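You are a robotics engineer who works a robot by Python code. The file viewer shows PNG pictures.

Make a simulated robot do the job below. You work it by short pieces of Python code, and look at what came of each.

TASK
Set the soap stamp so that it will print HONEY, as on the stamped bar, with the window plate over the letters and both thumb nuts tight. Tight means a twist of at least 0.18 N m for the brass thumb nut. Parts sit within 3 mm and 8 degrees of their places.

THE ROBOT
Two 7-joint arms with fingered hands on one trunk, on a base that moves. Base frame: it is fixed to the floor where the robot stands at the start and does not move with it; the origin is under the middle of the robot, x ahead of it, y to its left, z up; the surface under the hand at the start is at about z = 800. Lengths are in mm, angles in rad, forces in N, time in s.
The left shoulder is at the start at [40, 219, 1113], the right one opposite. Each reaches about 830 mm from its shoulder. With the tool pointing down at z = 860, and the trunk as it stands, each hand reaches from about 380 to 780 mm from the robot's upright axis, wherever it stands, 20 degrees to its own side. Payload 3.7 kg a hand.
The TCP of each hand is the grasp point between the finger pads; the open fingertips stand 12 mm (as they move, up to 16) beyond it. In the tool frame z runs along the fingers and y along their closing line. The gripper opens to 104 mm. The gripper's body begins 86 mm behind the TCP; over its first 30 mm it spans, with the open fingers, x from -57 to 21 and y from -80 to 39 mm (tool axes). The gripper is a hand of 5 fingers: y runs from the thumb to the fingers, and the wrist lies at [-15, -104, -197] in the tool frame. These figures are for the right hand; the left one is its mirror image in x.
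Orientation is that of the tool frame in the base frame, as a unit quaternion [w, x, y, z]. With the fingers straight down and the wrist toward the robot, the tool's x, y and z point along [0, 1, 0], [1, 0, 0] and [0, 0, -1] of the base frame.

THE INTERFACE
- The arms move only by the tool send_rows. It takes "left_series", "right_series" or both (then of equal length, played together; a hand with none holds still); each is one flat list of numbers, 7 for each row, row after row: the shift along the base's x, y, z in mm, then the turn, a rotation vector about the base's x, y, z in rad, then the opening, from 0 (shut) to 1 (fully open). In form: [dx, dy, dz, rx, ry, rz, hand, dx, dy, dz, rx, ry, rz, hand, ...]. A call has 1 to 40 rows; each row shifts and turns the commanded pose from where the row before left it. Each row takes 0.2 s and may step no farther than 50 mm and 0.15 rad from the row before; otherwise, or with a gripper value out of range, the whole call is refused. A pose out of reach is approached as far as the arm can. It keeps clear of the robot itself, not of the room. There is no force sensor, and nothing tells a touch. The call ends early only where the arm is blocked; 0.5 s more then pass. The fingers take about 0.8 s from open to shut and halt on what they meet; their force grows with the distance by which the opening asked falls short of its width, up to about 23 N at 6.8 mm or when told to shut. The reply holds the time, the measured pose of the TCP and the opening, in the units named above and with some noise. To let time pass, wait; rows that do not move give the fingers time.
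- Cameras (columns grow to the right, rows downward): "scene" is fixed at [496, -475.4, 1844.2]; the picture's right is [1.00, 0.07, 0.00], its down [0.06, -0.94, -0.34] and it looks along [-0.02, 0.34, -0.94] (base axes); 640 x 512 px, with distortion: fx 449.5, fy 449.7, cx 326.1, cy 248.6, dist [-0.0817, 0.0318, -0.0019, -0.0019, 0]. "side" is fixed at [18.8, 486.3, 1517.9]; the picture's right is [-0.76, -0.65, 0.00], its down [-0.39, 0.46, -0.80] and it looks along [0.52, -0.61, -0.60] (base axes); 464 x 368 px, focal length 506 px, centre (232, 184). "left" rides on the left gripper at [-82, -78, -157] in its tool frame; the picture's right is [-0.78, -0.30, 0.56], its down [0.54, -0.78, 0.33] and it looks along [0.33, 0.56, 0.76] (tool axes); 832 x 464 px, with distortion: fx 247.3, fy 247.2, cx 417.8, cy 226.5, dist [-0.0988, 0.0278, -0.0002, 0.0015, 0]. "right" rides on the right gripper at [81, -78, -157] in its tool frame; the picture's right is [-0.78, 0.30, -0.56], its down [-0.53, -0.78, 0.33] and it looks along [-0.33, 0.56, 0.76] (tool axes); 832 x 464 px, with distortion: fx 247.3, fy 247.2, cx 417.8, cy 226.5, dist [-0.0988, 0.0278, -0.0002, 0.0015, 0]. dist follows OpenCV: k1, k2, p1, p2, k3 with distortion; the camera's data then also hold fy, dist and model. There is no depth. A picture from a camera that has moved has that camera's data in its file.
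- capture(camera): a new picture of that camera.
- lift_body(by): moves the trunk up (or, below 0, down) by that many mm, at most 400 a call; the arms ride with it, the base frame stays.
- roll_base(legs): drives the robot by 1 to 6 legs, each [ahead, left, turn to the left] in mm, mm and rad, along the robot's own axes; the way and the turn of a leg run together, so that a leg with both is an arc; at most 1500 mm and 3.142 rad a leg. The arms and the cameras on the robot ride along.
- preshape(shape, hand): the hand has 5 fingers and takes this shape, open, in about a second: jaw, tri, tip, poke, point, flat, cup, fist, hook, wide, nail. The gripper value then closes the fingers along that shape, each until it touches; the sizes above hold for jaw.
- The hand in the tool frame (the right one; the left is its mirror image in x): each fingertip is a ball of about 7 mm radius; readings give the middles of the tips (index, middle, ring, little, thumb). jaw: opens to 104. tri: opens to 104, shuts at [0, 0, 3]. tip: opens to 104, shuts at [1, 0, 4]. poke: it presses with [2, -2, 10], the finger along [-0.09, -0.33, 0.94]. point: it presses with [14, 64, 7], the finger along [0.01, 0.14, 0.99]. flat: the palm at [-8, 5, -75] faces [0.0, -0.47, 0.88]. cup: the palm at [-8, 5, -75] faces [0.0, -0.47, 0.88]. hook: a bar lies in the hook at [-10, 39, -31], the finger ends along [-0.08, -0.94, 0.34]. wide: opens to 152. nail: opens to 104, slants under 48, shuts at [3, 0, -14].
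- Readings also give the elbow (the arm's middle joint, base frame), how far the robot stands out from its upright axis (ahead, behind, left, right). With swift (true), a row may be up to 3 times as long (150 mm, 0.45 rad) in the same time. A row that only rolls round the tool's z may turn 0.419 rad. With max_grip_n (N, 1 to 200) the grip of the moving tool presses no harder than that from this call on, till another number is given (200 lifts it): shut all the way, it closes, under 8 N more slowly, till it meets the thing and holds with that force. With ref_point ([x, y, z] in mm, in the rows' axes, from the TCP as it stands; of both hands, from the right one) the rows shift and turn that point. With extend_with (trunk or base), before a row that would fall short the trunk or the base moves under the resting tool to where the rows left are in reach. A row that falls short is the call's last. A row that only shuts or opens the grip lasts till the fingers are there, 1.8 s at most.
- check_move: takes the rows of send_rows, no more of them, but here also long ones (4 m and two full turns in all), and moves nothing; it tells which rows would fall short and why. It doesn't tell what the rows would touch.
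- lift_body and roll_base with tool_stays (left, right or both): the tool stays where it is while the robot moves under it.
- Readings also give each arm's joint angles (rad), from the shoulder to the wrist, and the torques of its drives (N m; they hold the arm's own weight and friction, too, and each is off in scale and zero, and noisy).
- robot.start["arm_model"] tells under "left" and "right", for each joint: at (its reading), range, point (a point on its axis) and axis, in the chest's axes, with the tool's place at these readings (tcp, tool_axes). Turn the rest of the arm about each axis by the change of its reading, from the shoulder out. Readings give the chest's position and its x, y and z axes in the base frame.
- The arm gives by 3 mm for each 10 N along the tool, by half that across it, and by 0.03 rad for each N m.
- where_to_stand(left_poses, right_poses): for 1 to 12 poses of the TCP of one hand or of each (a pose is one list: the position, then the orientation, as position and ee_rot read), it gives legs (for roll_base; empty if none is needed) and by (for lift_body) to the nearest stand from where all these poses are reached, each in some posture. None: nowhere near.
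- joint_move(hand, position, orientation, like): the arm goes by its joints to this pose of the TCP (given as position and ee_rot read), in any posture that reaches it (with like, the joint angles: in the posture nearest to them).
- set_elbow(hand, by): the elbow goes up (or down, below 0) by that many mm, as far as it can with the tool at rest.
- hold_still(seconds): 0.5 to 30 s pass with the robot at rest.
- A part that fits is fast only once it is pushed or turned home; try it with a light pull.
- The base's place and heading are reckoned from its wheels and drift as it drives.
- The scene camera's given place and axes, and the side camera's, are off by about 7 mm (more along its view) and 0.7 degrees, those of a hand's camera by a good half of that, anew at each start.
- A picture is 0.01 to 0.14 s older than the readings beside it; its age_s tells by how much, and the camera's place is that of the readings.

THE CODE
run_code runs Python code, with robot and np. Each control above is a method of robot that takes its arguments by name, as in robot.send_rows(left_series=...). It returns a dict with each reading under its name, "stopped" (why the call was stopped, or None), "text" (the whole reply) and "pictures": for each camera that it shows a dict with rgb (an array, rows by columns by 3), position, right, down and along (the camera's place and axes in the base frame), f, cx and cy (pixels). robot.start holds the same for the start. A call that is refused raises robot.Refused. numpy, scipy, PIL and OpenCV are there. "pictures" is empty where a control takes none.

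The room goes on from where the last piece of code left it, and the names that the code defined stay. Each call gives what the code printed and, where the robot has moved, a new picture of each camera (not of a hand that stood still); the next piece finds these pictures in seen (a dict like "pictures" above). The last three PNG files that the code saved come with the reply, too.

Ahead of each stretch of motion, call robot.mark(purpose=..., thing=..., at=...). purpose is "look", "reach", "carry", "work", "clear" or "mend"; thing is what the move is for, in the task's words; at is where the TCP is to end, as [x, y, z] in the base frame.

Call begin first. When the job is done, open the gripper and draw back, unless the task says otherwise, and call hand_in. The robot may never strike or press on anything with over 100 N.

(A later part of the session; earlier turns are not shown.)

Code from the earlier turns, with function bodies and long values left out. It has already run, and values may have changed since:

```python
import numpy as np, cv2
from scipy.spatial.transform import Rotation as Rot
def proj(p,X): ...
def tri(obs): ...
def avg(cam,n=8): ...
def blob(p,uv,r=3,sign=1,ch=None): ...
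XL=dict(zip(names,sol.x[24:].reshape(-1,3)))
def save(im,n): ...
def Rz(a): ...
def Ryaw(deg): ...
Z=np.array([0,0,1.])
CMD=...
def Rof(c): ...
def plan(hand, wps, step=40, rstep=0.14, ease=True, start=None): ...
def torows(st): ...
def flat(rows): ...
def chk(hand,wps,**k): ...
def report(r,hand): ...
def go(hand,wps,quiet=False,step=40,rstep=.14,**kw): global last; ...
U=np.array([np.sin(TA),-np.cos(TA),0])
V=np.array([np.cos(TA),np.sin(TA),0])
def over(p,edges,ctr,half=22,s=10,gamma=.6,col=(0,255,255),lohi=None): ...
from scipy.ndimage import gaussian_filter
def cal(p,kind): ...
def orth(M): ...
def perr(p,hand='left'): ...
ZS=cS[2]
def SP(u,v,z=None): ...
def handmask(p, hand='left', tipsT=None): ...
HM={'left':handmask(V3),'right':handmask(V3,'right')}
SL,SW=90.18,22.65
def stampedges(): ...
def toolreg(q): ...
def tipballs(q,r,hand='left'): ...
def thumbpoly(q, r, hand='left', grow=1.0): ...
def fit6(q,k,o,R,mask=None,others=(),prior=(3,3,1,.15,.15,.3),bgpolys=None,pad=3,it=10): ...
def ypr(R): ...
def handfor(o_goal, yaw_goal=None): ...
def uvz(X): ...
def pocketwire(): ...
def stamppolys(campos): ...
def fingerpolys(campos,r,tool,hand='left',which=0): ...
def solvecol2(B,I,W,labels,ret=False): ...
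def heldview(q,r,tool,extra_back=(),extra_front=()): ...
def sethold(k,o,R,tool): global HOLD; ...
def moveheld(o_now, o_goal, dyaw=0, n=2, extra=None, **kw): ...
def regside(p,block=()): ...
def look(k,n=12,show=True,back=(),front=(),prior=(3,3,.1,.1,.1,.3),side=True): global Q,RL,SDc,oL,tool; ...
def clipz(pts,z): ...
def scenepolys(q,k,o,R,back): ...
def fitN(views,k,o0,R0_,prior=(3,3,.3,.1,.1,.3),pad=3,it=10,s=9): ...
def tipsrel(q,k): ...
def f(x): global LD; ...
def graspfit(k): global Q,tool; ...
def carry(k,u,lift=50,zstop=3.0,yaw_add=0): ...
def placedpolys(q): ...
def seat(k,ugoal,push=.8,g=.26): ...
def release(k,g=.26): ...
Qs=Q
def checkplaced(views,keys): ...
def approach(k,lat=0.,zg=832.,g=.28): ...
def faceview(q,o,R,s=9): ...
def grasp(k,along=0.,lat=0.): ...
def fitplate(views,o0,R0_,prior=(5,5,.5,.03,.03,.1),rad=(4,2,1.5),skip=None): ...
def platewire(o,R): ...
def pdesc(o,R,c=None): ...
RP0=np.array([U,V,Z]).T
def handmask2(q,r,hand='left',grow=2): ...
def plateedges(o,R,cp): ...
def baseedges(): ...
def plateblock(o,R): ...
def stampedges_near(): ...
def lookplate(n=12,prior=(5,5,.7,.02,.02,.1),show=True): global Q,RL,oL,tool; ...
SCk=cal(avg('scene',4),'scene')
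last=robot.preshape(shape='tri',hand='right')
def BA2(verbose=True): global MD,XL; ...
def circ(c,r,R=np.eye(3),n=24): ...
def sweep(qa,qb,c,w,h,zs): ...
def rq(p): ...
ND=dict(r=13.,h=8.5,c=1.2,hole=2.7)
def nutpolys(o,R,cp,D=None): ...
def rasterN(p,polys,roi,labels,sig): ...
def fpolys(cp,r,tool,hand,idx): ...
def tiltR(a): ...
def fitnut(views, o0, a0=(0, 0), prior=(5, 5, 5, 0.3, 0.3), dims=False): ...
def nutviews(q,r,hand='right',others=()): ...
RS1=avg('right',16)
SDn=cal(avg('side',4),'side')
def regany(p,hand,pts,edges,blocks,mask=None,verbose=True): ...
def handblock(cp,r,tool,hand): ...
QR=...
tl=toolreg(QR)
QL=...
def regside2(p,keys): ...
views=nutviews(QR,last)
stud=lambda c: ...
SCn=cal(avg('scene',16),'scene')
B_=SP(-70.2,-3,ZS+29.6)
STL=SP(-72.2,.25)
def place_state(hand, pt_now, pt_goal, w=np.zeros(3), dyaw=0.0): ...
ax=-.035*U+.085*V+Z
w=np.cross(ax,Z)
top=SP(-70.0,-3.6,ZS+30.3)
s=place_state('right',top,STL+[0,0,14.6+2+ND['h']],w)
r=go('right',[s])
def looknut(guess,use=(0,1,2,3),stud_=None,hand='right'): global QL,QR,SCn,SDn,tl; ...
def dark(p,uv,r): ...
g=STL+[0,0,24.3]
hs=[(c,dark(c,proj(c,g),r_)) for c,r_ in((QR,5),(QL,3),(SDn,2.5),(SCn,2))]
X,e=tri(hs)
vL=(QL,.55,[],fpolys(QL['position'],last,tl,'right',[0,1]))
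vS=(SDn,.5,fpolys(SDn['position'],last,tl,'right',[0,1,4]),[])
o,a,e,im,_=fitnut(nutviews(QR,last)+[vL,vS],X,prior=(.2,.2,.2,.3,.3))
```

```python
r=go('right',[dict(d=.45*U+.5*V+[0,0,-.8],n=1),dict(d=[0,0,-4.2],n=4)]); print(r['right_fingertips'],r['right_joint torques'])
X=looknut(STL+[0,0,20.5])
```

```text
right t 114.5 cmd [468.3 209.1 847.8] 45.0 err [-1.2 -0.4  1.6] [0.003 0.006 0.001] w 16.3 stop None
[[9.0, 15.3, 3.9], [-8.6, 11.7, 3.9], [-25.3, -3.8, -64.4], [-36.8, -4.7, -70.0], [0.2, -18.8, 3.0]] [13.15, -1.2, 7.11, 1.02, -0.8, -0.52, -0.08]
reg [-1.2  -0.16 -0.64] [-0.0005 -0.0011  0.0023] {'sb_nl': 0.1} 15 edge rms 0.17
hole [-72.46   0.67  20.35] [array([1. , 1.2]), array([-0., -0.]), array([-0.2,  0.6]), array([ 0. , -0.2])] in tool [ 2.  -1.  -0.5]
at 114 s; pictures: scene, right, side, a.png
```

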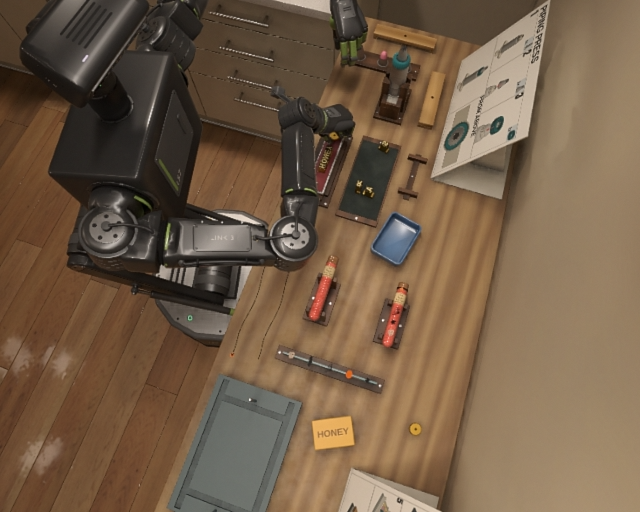

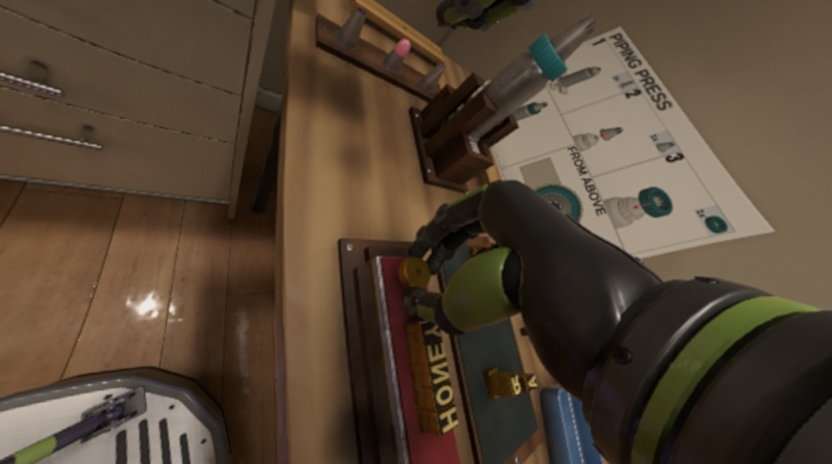

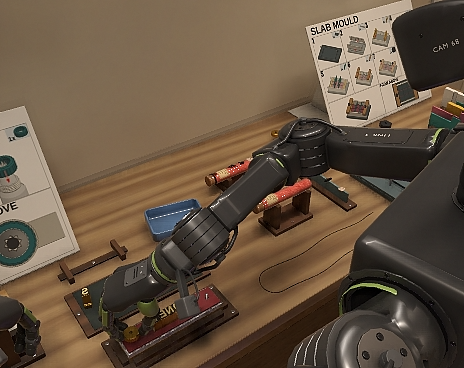

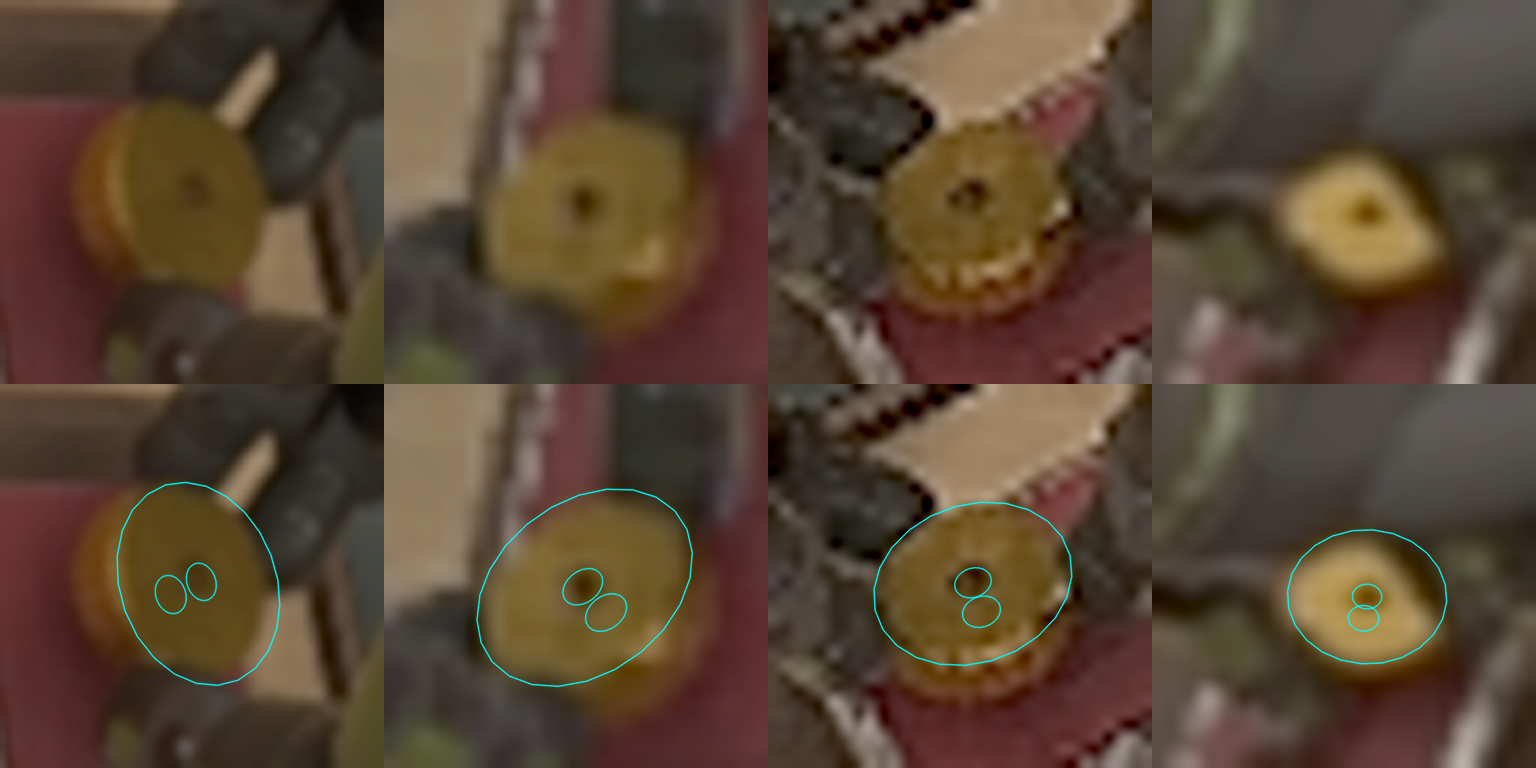

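```python
def turnwps(hand,pivot,deg,dz=0.,per=20.,g=None,start=None):
    c=CMD[hand] if start is None else start; n=int(np.ceil(abs(deg)/per-1e-9)); out=[]
    for i in range(1,n+1):
        a=deg*i/n; Rw=Rz(np.radians(a)); p=pivot+Rw@(c['p']-pivot); p[2]=c['p'][2]+dz*i/n
        w=dict(p=p,yaw=c['yaw']+a,tilt=Rw@c['tilt'],n=1)
        if g is not None: w['g']=g
        out.append(w)
    return out
piv=CMD['right']['p']+(STL-tl[0]); print(piv,STL)
for deg in (-64,-80,-96): chk('right',turnwps('right',piv,deg,-1,8))
print(last['text'])
```

```text
[465.61461111 209.67633878 827.7612043 ] [463.98867014 209.77575737 827.11690353]
8 right hand would fall short: row 8 (row 8: joint 2 at its end (1 is at the shoulder); short by 0.0 mm and 0.14 rad; no clear posture reaches the last pose from here; it does with the base 71.0 mm ahead and 71.0 to the left; it does with the tool turned by [0.227, 0.122, 0.0] rad about the base axes; with extend_with the robot looks for a place from which the rows are in reach)
10 right hand would fall short: row 8, 9, 10 (row 8: joint 2 at its end (1 is at the shoulder); short by 0.0 mm and 0.14 rad; no clear posture reaches the last pose from here; it does with the base 71.0 mm ahead and 71.0 to the left; it does with the tool turned by [0.262, 0.052, 0.0] rad about the base axes; with extend_with the robot looks for a place from which the rows are in reach)
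12 right hand would fall short: row 8, 9, 10, 11, 12 (row 8: joint 2 at its end (1 is at the shoulder); short by 0.0 mm and 0.14 rad; no clear posture reaches the last pose from here; it does with the base 0.0 mm ahead and 100.0 to the left; it does with the tool turned by [0.401, 0.332, -0.035] rad about the base axes; with extend_with the robot looks for a place from which the rows are in reach)
t: 114.5
left_position: [470.7, 383.8, 952.8]
left_ee_rot: [0.0, 0.976, 0.217, -0.002]
left_gripper_width: 42.9
left_shape: tri
left_fingertips: [[-8.9, 28.2, 4.5], [9.1, 27.1, 3.6], [25.2, -7.0, -56.3], [35.5, -9.0, -61.9], [-0.1, -29.5, 2.9]]
left_joint angles: [2.051, 1.464, -1.969, 1.712, 2.147, -1.25, -0.96]
left_joint torques: [6.47, -5.61, 6.93, -0.91, 0.52, 0.42, 0.04]
left_elbow: [151.6, 535.1, 1132.1]
right_position: [467.1, 208.7, 849.4]
right_ee_rot: [0.036, 0.382, 0.923, 0.024]
right_gripper_width: 16.3
right_shape: tri
right_fingertips: [[9.0, 15.3, 3.9], [-8.6, 11.7, 3.9], [-25.3, -3.8, -64.4], [-36.8, -4.7, -70.0], [0.2, -18.8, 3.0]]
right_joint angles: [1.323, -0.077, -1.576, 1.627, -2.436, 1.211, -2.136]
right_joint torques: [13.15, -1.2, 7.11, 1.02, -0.8, -0.52, -0.08]
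right_elbow: [405.5, -173.9, 1039.5]
right joints allow a turn about the tool's z of: [0.873, -0.524]
trunk travel left (down, up): [-350.0, 121.0]
robot x, y, heading: [59.6, 5.0, -0.001]
stands out: [476.0, 373.0, 594.0, 274.0]
chest position: [61.4, 4.4, 1114.7]
chest axes: [[1.0, -0.0007, -0.0013], [0.0007, 1.0, -0.0027], [0.0013, 0.0027, 1.0]]
at 114 s; pictures: scene, side
```

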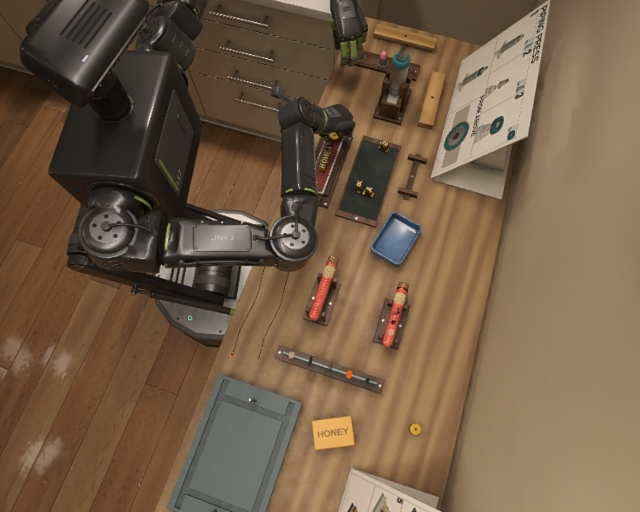

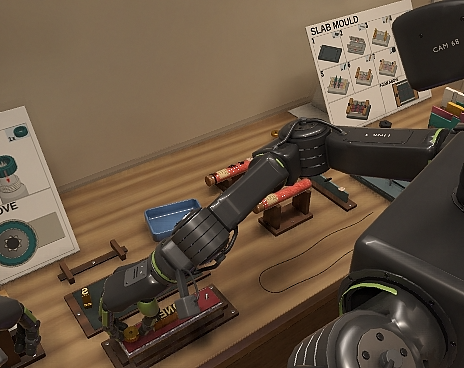

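```python
robot.mark(purpose='work',thing='brass thumb nut',at=[float(x) for x in CMD['right']['p']])
r=go('right',turnwps('right',piv,-49,-1.6,8.2)); print(r['right_fingertips'],r['right_joint torques'])
X=looknut(STL+[0,0,19.5],use=(0,1,2))
```

```text
right t 116.1 cmd [466.9 207.3 846.2] -4.0 err [-1.2 -0.9  3.2] [-0.004  0.003 -0.004] w 15.4 stop None
[[9.0, 15.3, 3.9], [-8.3, 11.0, 4.4], [-25.3, -3.8, -64.4], [-36.8, -4.7, -70.0], [-0.7, -19.4, 3.2]] [11.34, -1.18, 5.24, 0.43, -1.02, 0.33, 0.12]
reg [-0.84  0.92  0.05] [ 0.0001 -0.0002 -0.0003] {'sb_nl': 0.3, 'sb_nr': 0.4, 'mat_l': 0.1} 15 edge rms 0.16
hole [-72.04   1.22  19.46] [array([ 0.3, -0.6]), array([-0. , -0.1]), array([0.2, 0.4])] in tool [1.8 0.2 1.6]
at 116 s; pictures: scene, right, side, a.png
```

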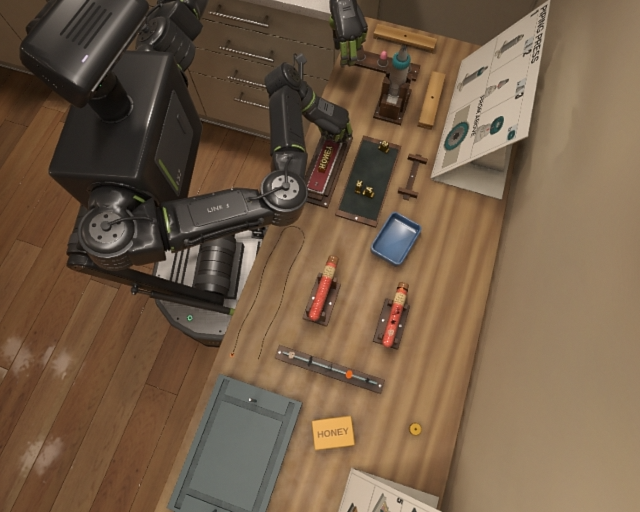

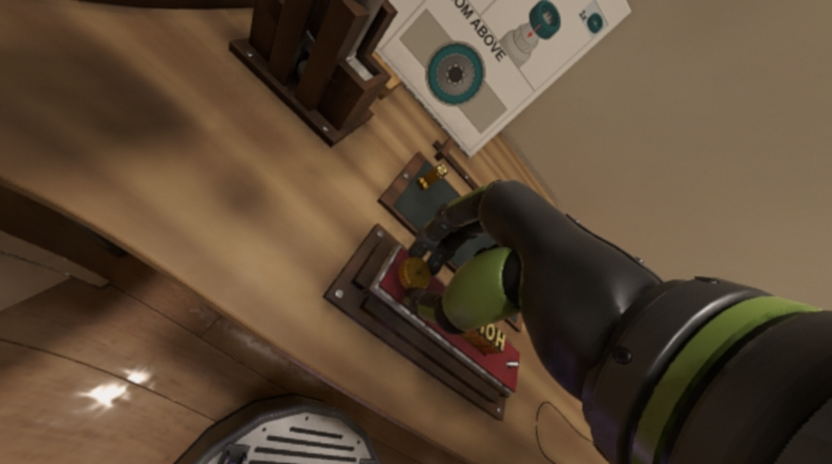

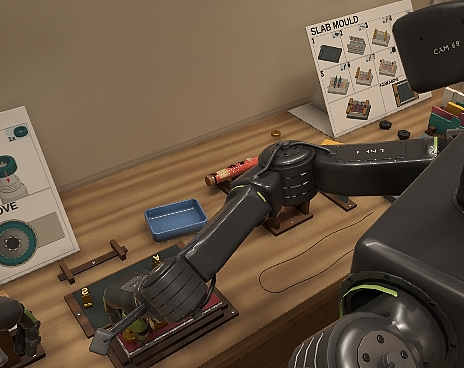

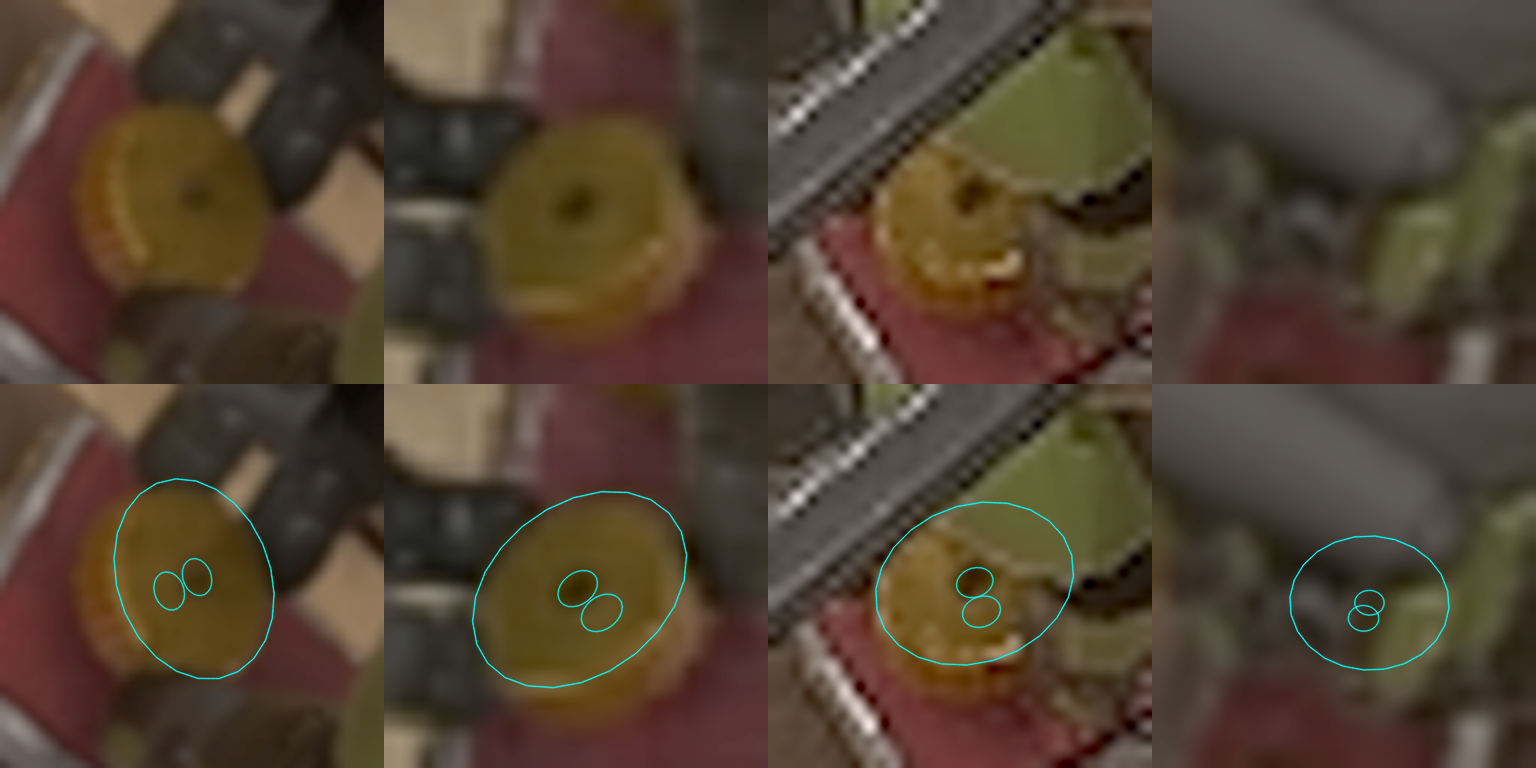

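```python
robot.mark(purpose='clear',thing='brass thumb nut',at=[float(x) for x in CMD['right']['p']+[0,-20,55]])
r=go('right',[dict(d=[0,0,1.6],g=.37,n=1),dict(n=3)])
r=go('right',[dict(d=[0,0,14],n=1),dict(d=[2,-6,26],n=1,tilt=CMD['right']['tilt']*.5,yaw=0)])
p=avg('right',12); q=rq(p)
QR=regany(p,'right',('sb_nl','sb_nr','sb_fl','sb_fr','mat_l','mat_r'),[(SP(-SL,-SW),SP(SL,-SW),24),(SP(-SL,SW),SP(-SL,-SW),6)],[],handmask2(q,last,'right')); tl=toolreg(QR)
QL=regany(avg('left',10),'left',('sb_nl','sb_fl','sb_nr','mat_l','rest'),[(SP(-SL,15),SP(-SL,-SW),6)],[])
SDn=cal(avg('side',4),'side')
g=STL+[0,0,20]; hs=[(c,dark(c,proj(c,g),r_)) for c,r_ in((QR,4),(QL,3))]
X,e=tri(hs); print(uvz(X),e)
o,a,e,im,_=fitnut([(QR,1.,[],fpolys(QR['position'],last,tl,'right',[4])),(QL,.55,[],[])],X,prior=(.3,.3,.3,.3,.3)); print(uvz(o),'axis',(tiltR(a)[:,2]@RP0).round(3)); save(im,'b.png')
W=circ(X,13)+circ(X,2.4)
save(np.vstack([np.hstack([over(c,e,STL+[0,0,16],half=h_,s=s_,gamma=.7) for c,h_,s_ in((QR,32,6),(QL,16,12),(SDn,16,12))]) for e in([],W)]),'a.png')
```

```text
right t 117.1 cmd [466.9 207.3 847.8] -4.0 err [ 0.8 -1.7  0.4] [-0.005 -0.001 -0.001] w 35.9 stop None
right t 118.0 cmd [468.9 201.3 887.8] 0.0 err [-1.3 -1.   0.9] [-0.003  0.003 -0.003] w 37.2 stop None
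reg [-0.2   0.32  0.04] [-0.0017  0.0015 -0.0008] {'sb_nl': 0.7, 'sb_nr': 1.8, 'sb_fl': 0.4, 'sb_fr': 1.8, 'mat_l': 0.4} 22 edge rms 0.31
reg [ 0.16 -0.38 -0.07] [-0.0056 -0.0003  0.0001] {'sb_nl': 0.0, 'sb_fl': 0.7, 'sb_nr': 1.9, 'mat_l': 0.3, 'rest': 2.6} 6 edge rms 0.46
[-71.42   1.34  18.34] [array([-0.1,  0.1]), array([-0.1, -0. ])]
[-71.17   1.45  18.03] axis [-0.037 -0.031  0.999]
at 118 s; pictures: scene, right, side, b.png, a.png
```

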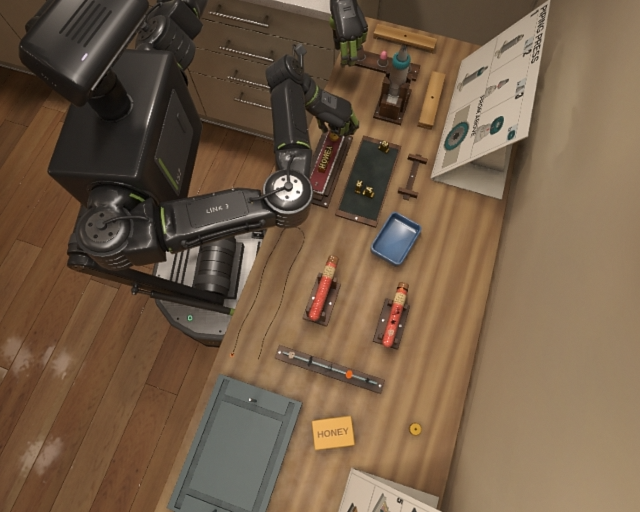

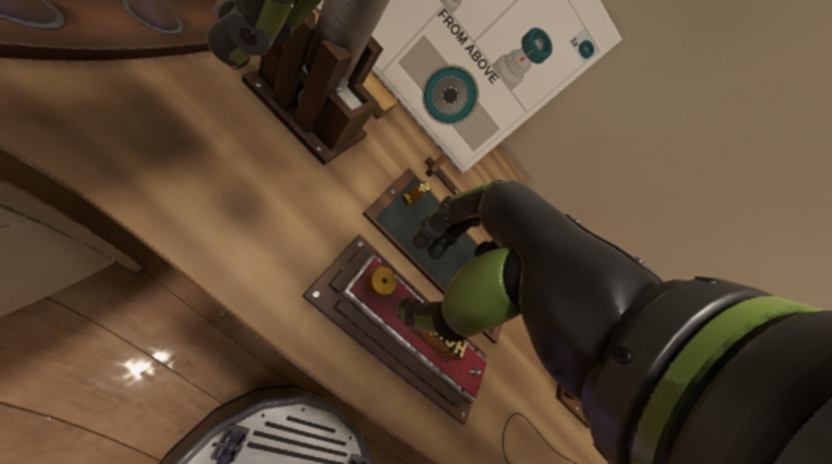

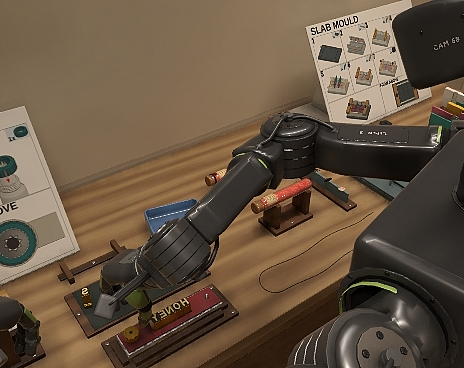

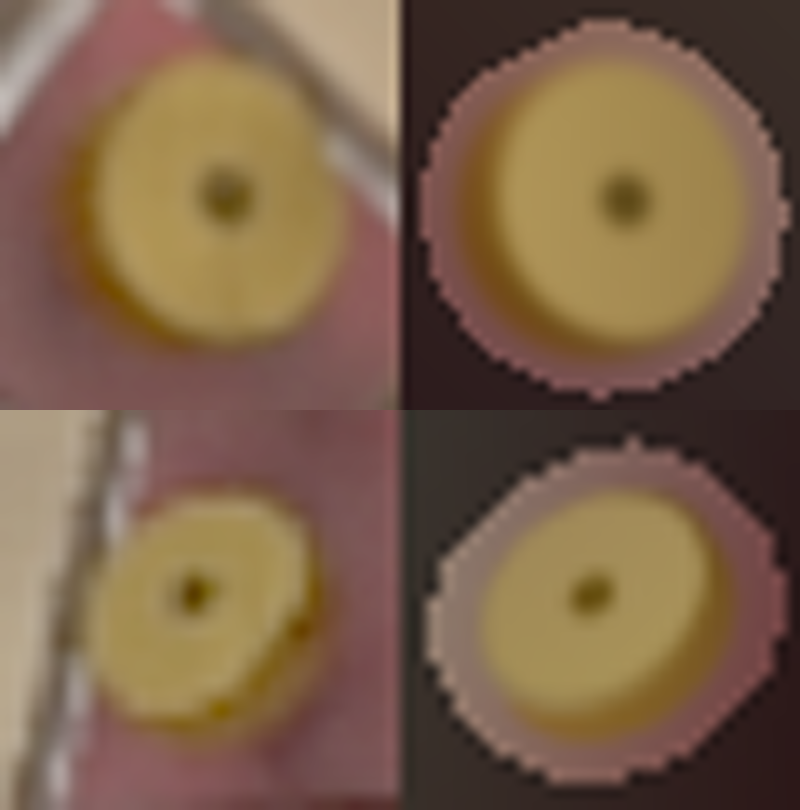

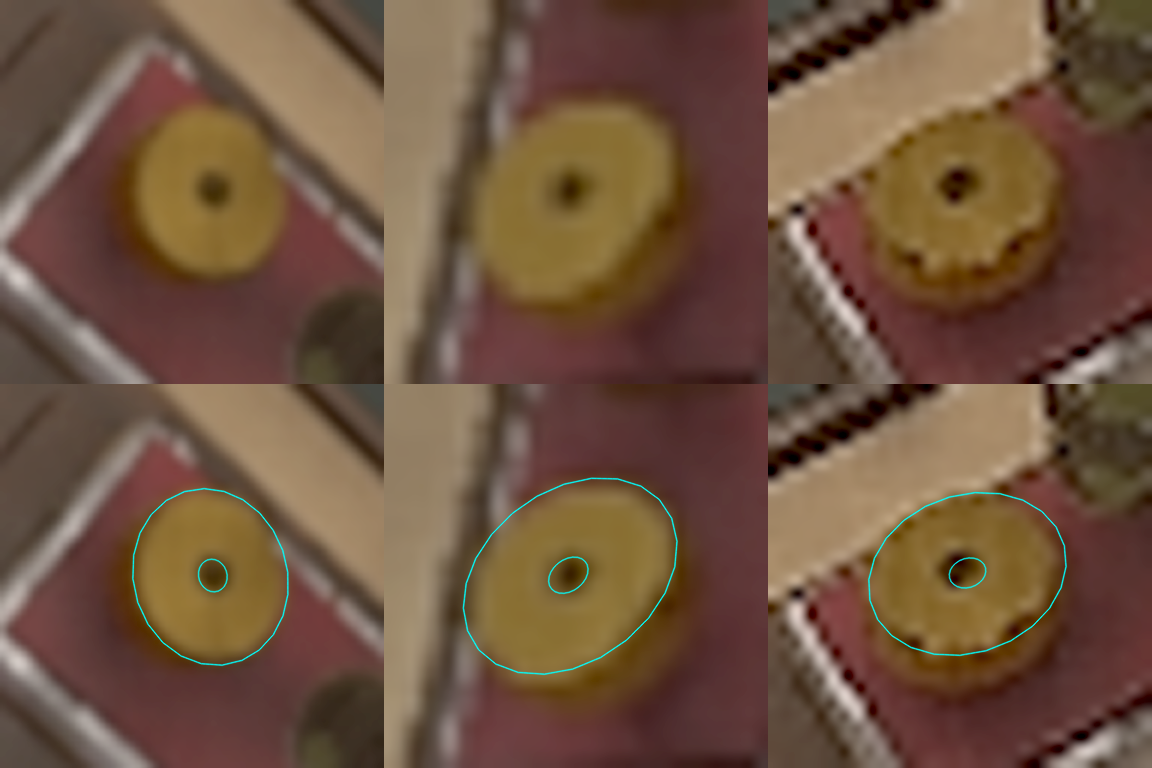

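```python
qa=rq(RS1)
def teal(q,box):
    x0,y0,x1,y1=box; f=q['rgb'][y0:y1,x0:x1].astype(float); m=(f[...,1]-f[...,0]>25)&(f[...,2]-f[...,0]>25); yy_,xx_=np.nonzero(m); return np.array([x0+xx_.mean(),y0+yy_.mean()])
cap,e=tri([(qa,teal(qa,(520,20,580,85))),(Qs,teal(Qs,(130,230,200,290))),(SCk,teal(SCk,(385,50,415,75)))]); print('cap',cap.round(),e)
tip,e=tri([(qa,(595,14)),(Qs,(88,246))]); print('tip',tip.round(),e)
st=plan('left',[dict(p=STL+[0,0,24],yaw=55,n=1)])[-1]
rows=torows(plan('left',[dict(p=STL+[0,30,70],yaw=30),dict(p=STL+[0,0,21],yaw=55),dict(yaw=-185,n=14)],step=100,rstep=.3))
print(robot.check_move(left_series=flat(rows))['text'][:400])
for y in (-90,-120,-150,-180,-200):
    Rt=Ryaw(y); t=STL+[0,0,21]; pts={'wrist':[15,-104,-197],'cam':[-81.5,-78,-157],'palm':[58,-60,-110]}
    print(y,{k:(round(float(min(np.linalg.norm(t+Rt@np.array(v)-(cap+(tip-cap)*s)) for s in np.linspace(-2,1,13))))) for k,v in pts.items()})
```

```text
cap [615. 357. 968.] [array([0.8, 1.9]), array([1.4, 0.3]), array([-0.2, -1. ])]
tip [ 619.  359. 1011.] [array([ 2.6, -2. ]), array([3.5, 0.7])]
left hand would fall short: row 5, 6, 7, 8, 9, 10, 11, 12, 13 (row 5: the arm would meet the other arm; short by 6.0 mm and 0.052 rad; another posture of the arm reaches the last pose; with extend_with the robot looks for a place from which the rows are in reach)
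left fingertips at the last pose, as now bent (base frame): [[436.0, 221.0, 844.0], [434.0, 203.0, 844.0], [467.0, 184.0, 904.0], [468.0
-90 {'wrist': 151, 'cam': 245, 'palm': 127}
-120 {'wrist': 117, 'cam': 190, 'palm': 142}
-150 {'wrist': 129, 'cam': 133, 'palm': 181}
-180 {'wrist': 175, 'cam': 102, 'palm': 224}
-200 {'wrist': 211, 'cam': 112, 'palm': 249}
at 118 s; pictures: scene, side
```

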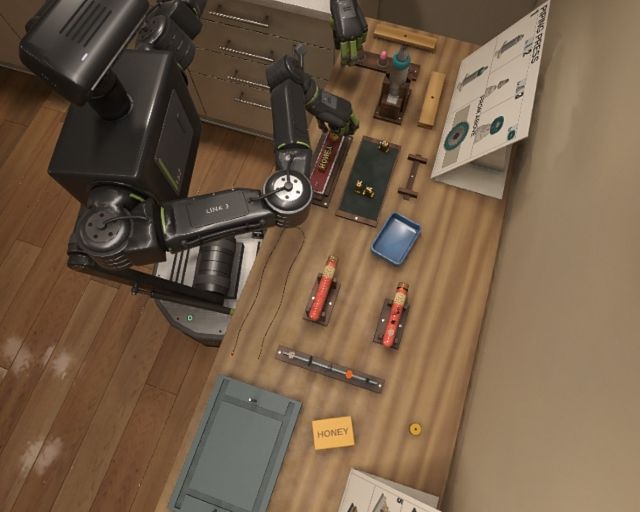

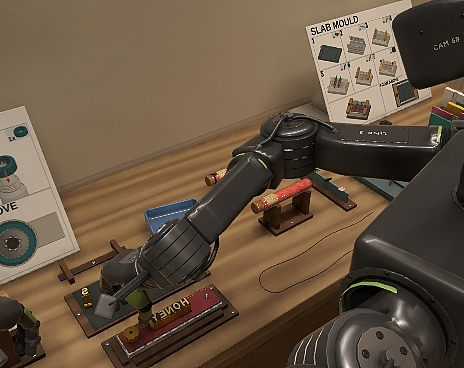

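```python
def go2(wl,wr,delay_l=0,delay_r=0,check_only=False,**kw):
    global last
    sl,sr=plan('left',wl),plan('right',wr)
    sl=[sl[0]]*delay_l+sl; sr=[sr[0]]*delay_r+sr; n=max(len(sl),len(sr)); sl+=[sl[-1]]*(n-len(sl)); sr+=[sr[-1]]*(n-len(sr))
    a,b=flat(torows(sl)),flat(torows(sr)); t=robot.check_move(left_series=a,right_series=b)['text']; print(n-1,t.split('\n')[0][:300])
    if check_only: return
    assert 'every row' in t
    r=robot.send_rows(left_series=a,right_series=b,**kw); CMD['left'],CMD['right']=sl[-1],sr[-1]; last=r
    if r['stopped'] or 'short' in r['text']: print('!!!',r['text']); raise RuntimeError('stopped')
    report(r,'left'); report(r,'right'); return r
n2=XL['nut2']
wr=[dict(d=[8,-30,14],tilt=np.zeros(3),n=1),dict(p=[n2[0]-14,n2[1]+36,903],yaw=0,step=46),dict(p=[n2[0]-3,n2[1]+8,880],n=1),dict(p=[n2[0]-1,n2[1],852],n=1),dict(p=[n2[0]-1,n2[1],838],n=1)]
wl=[dict(p=STL+[1,16,66],yaw=45,g=.37),dict(p=STL+[0,0,48],yaw=55,n=2)]
robot.mark(purpose='reach',thing='brass thumb nuts',at=[float(x) for x in STL+[0,0,21]])
r=go2(wl,wr,delay_l=5)
print(r['left_fingertips'],r['left_joint angles']); print([l for l in r['text'].split('\n') if 'allow' in l])
def lreg(n=10,verbose=True):
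    p=avg('left',n); q=cal(p,'left'); q['hand']='left'
    return regany(p,'left',('sb_nl','sb_nr','sb_fl','sb_fr','mat_l','mat_r','rest'),[(SP(-SL,-SW),SP(SL,-SW),24),(SP(-SL,SW),SP(-SL,-SW),6),(SP(SL,-SW),SP(SL,SW),6),(SP(SL,SW),SP(40,SW),6),(SP(-40,SW),SP(-SL,SW),6)],[],handmask2(q,last,'left')|HM['left'],verbose)
def nutz(q,stud_,z0,r_=4):
    uv=dark(q,proj(q,stud_+[0,0,z0]),r_); zs=np.arange(5,26,.05); d=np.linalg.norm(proj(q,stud_+zs[:,None]*Z)-uv,axis=1); return round(float(zs[d.argmin()]),2),round(float(d.min()),2)
Q=lreg(); t,Rt=toolreg(Q); print('tcp',uvz(t))
SDn=cal(avg('side',4),'side'); SCn=cal(avg('scene',8),'scene'); print('nut top',nutz(Q,STL,20),nutz(SDn,STL,20,2.5),nutz(SCn,STL,20,2))
save(over(Q,circ(STL+[0,0,20],13),STL+[0,0,20],half=50,s=8,gamma=.7),'a.png')
```

```text
21 right hand would fall short: row 17, 18 (row 17: joint 7 at its end (1 is at the shoulder); short by 37.0 mm and 0.0 rad; another posture of the arm reaches the last pose; with extend_with the robot looks for a place from which the rows are in reach)
Traceback (most recent call last):
  File "code85", line 16, in <module>
    r=go2(wl,wr,delay_l=5)
  File "code85", line 8, in go2
    assert 'every row' in t
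           ^^^^^^^^^^^^^^^^
AssertionError
at 118 s; pictures: scene, side
```

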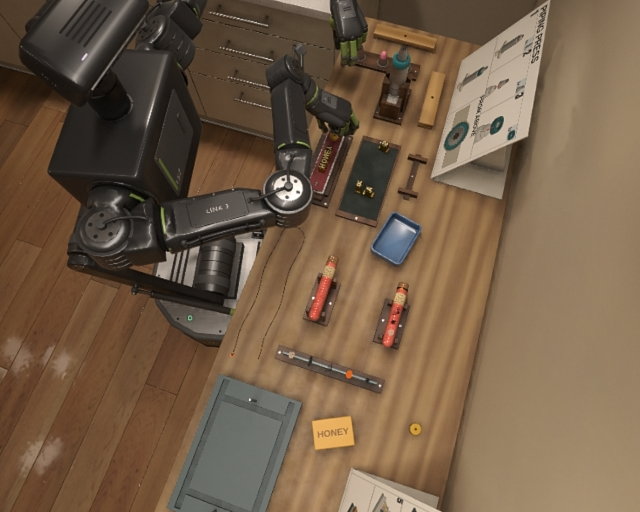

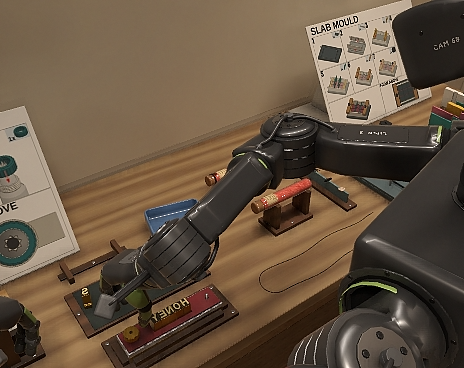

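```python
wr=[dict(d=[8,-30,14],tilt=np.zeros(3),n=1),dict(p=[n2[0]-14,n2[1]+36,903],yaw=-25,step=46),dict(p=[n2[0]-3,n2[1]+8,880],n=1),dict(p=[n2[0]-1,n2[1]+.4,852],n=1),dict(p=[n2[0]-1,n2[1]+.4,838],n=1)]
r=go2(wl,wr,delay_l=5)
print(r['left_fingertips'],r['left_joint angles']); print([l for l in r['text'].split('\n') if 'allow' in l])
def lreg(n=10,verbose=True):
    p=avg('left',n); q=cal(p,'left'); q['hand']='left'
    return regany(p,'left',('sb_nl','sb_nr','sb_fl','sb_fr','mat_l','mat_r','rest'),[(SP(-SL,-SW),SP(SL,-SW),24),(SP(-SL,SW),SP(-SL,-SW),6),(SP(SL,-SW),SP(SL,SW),6),(SP(SL,SW),SP(40,SW),6),(SP(-40,SW),SP(-SL,SW),6)],[],handmask2(q,last,'left')|HM['left'],verbose)
def nutz(q,stud_,z0,r_=4):
    uv=dark(q,proj(q,stud_+[0,0,z0]),r_); zs=np.arange(5,26,.05); d=np.linalg.norm(proj(q,stud_+zs[:,None]*Z)-uv,axis=1); return round(float(zs[d.argmin()]),2),round(float(d.min()),2)
Q=lreg(); t,Rt=toolreg(Q); print('tcp',uvz(t))
SDn=cal(avg('side',4),'side'); SCn=cal(avg('scene',8),'scene'); print('nut top',nutz(Q,STL,20),nutz(SDn,STL,20,2.5),nutz(SCn,STL,20,2))
save(over(Q,circ(STL+[0,0,20],13),STL+[0,0,20],half=50,s=8,gamma=.7),'a.png')
```

```text
21 every row is in reach
left t 123.4 cmd [464.  209.8 875.1] 55.0 err [-1.9 -1.3  0.2] [ 0.002 -0.001  0.003] w 39.4 stop None
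right t 123.4 cmd [ 692.3 -491.   838. ] -25.0 err [ 0.3 -1.2  2.6] [0.005 0.008 0.002] w 37.2 stop None
[[-8.9, 26.0, 4.3], [9.1, 27.2, 3.2], [25.1, -7.0, -55.1], [36.7, -8.4, -61.8], [1.0, -27.1, 3.1]] [1.819, 0.696, -1.997, 2.239, 1.162, -1.763, 2.494]
["left joints allow a turn about the tool's z of: [5.061, -0.698]", "right joints allow a turn about the tool's z of: [1.047, -0.175]"]
reg [-0.7  -0.39 -1.65] [ 0.0007  0.0065 -0.0001] {'sb_fl': 0.4, 'sb_fr': 0.1, 'mat_l': 1.0, 'rest': 0.2} 28 edge rms 0.35
tcp [-70.78  -0.87  47.62]
nut top (17.75, 0.95) (18.55, 1.6) (19.45, 1.56)
at 123 s; pictures: scene, right, left, side, a.png
```

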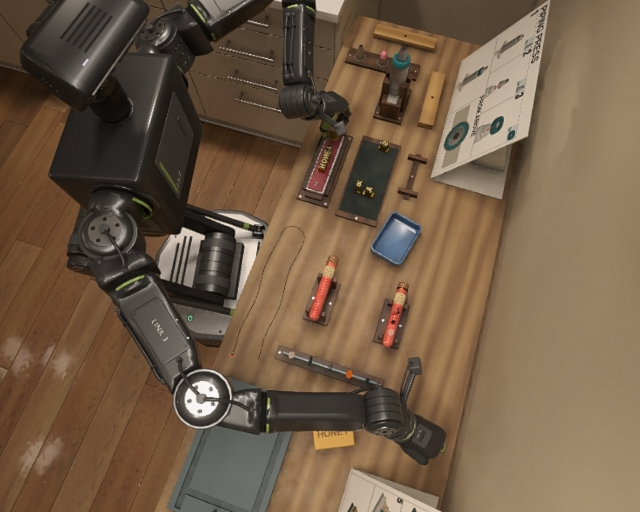

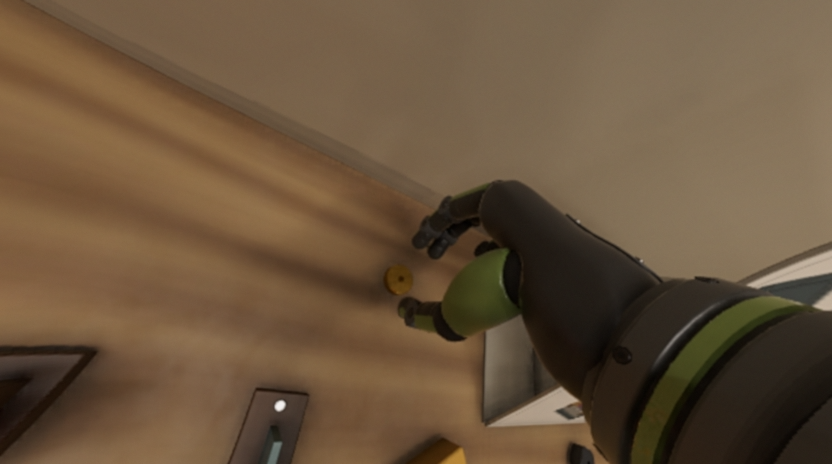

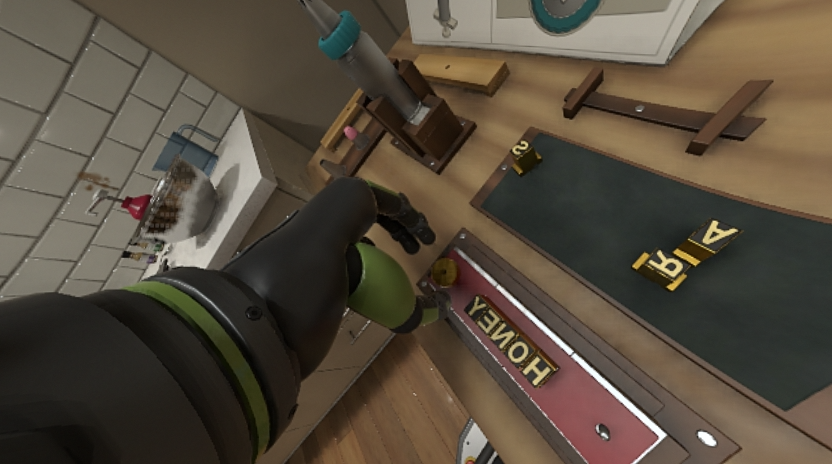

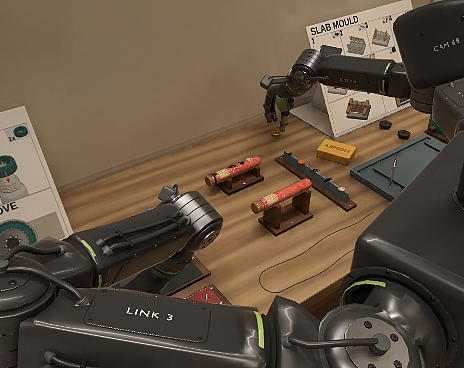

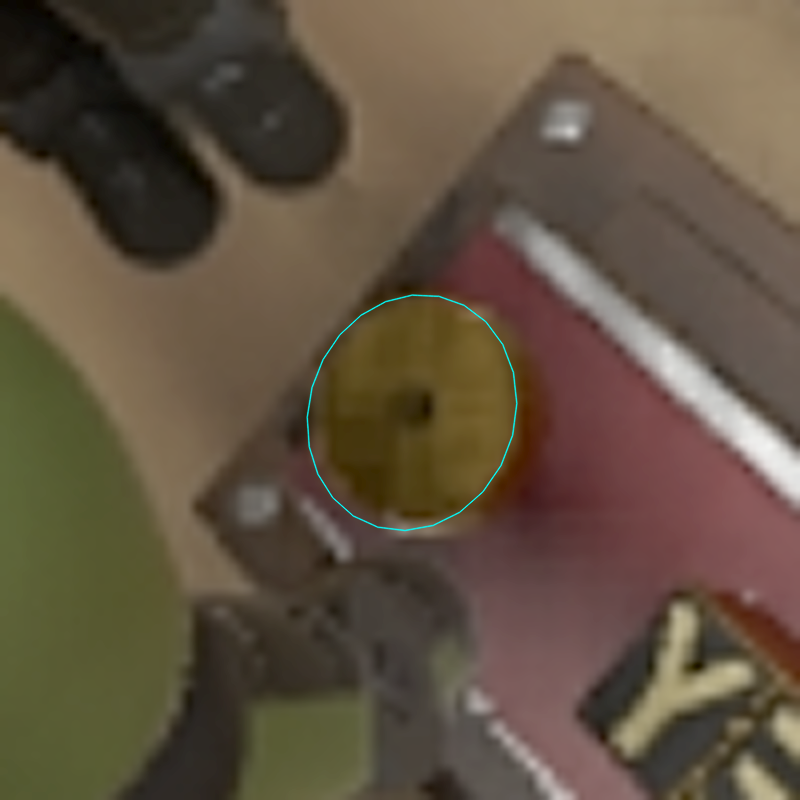

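```python
d=STL+[0,0,18.6]-t
r=go('left',[dict(d=d*[1,1,.55],yaw=45,g=.315,n=2),dict(d=d*[0,0,.45],n=2)]); print(r['left_fingertips'])
robot.mark(purpose='work',thing='brass thumb nut',at=[float(x) for x in CMD['left']['p']])
r=go('left',[dict(g=0,n=1)],max_grip_n=8); print(r['left_fingertips'],r['left_joint torques'])
Qg=lreg(); print('tcp',uvz(toolreg(Qg)[0]),'nut',nutz(Qg,STL,19))
print(robot.check_move(left_series=flat(torows(plan('left',[dict(yaw=-195,n=15)]))))['text'][:200])
save(over(Qg,circ(STL+[0,0,19],13),STL+[0,0,19],half=50,s=8,gamma=.7),'a.png')
```

```text
left t 124.5 cmd [465.4 210.9 846.1] 45.0 err [-1.3 -0.6 -0.3] [-0.004  0.002  0.001] w 31.9 stop None
[[-8.6, 23.5, 4.5], [9.0, 22.8, 5.0], [25.1, -7.0, -55.1], [36.7, -8.4, -61.8], [0.6, -23.7, 3.3]]
left t 125.7 cmd [465.4 210.9 846.1] 45.0 err [-1.7 -0.7 -0.1] [-0.006  0.002  0.001] w 19.3 stop None
[[-8.5, 16.4, 3.9], [8.6, 16.3, 3.8], [25.5, -6.7, -58.6], [35.7, -8.0, -64.4], [-1.6, -19.1, 3.7]] [9.6, -0.73, 4.83, -0.38, -0.47, -0.38, -0.01]
reg [ 0.12  0.68 -1.73] [-0.0029  0.0046 -0.0011] {'sb_fl': 1.0, 'sb_fr': 0.5, 'mat_l': 0.5, 'rest': 0.1} 26 edge rms 0.32
tcp [-72.23   0.03  18.43] nut (17.7, 0.73)
every row is in reach
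left fingertips at the last pose, as now bent (base frame): [[450.0, 223.0, 842.0], [446.0, 207.0, 842.0], [464.0, 185.0, 904.0], [462.0, 174.0, 910.0], [482.0, 207.0, 843.0]]
at 126 s; pictures: scene, left, side, a.png
```

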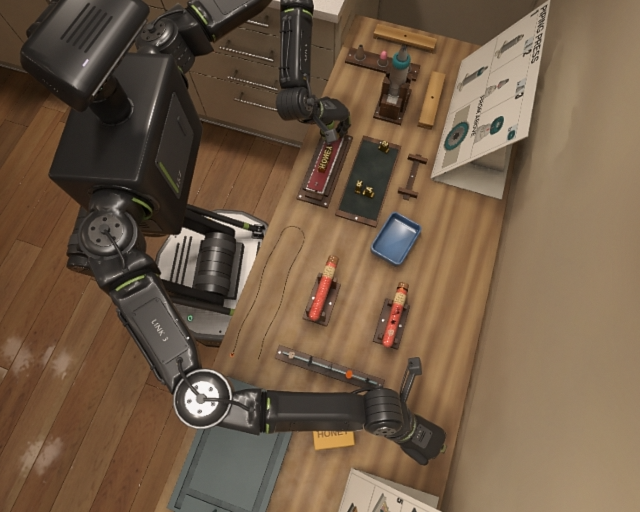

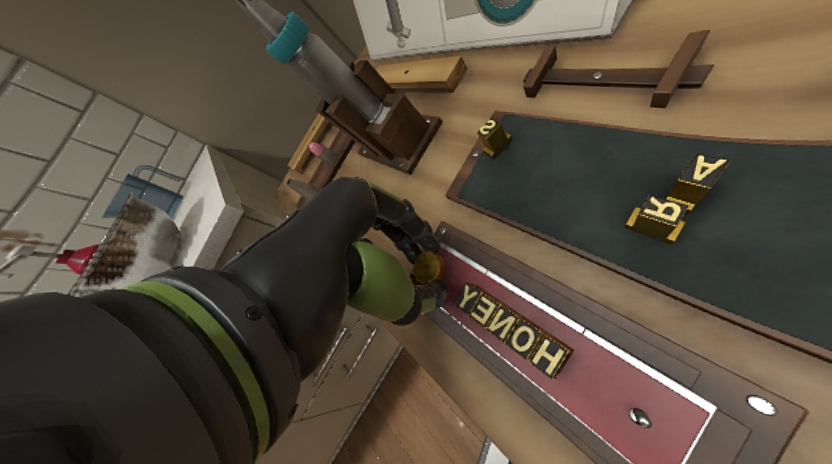

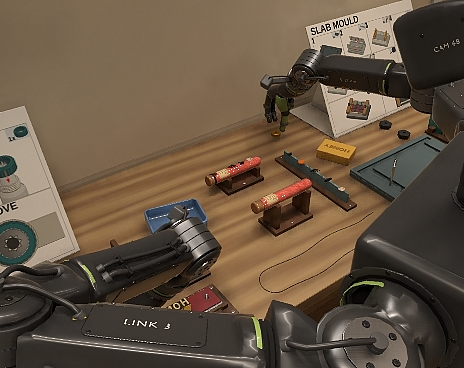

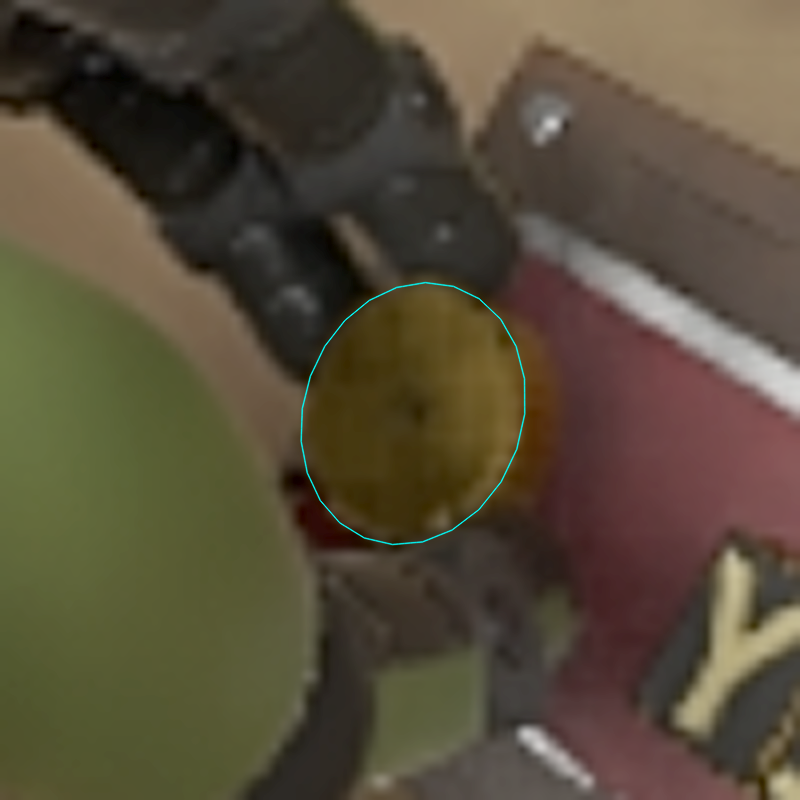

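```python
import inspect
q=cal(avg('left',8),'left'); q['hand']='left'
sd=cal(avg('side',4),'side'); sc=cal(avg('scene',6),'scene')
im=np.hstack([over(q,[],STL+[0,0,18],half=50,s=5,gamma=.7),over(sd,[],STL+[0,0,18],half=50,s=5,gamma=.7),over(sc,[],STL+[0,0,18],half=50,s=5,gamma=.7)])
save(im,'a.png'); save(q['rgb'],'b.png')
print(STL,ZS)
```

```text
[463.98867014 209.77575737 827.11690353] 827.1169035331459
at 126 s; pictures: a.png, b.png
```

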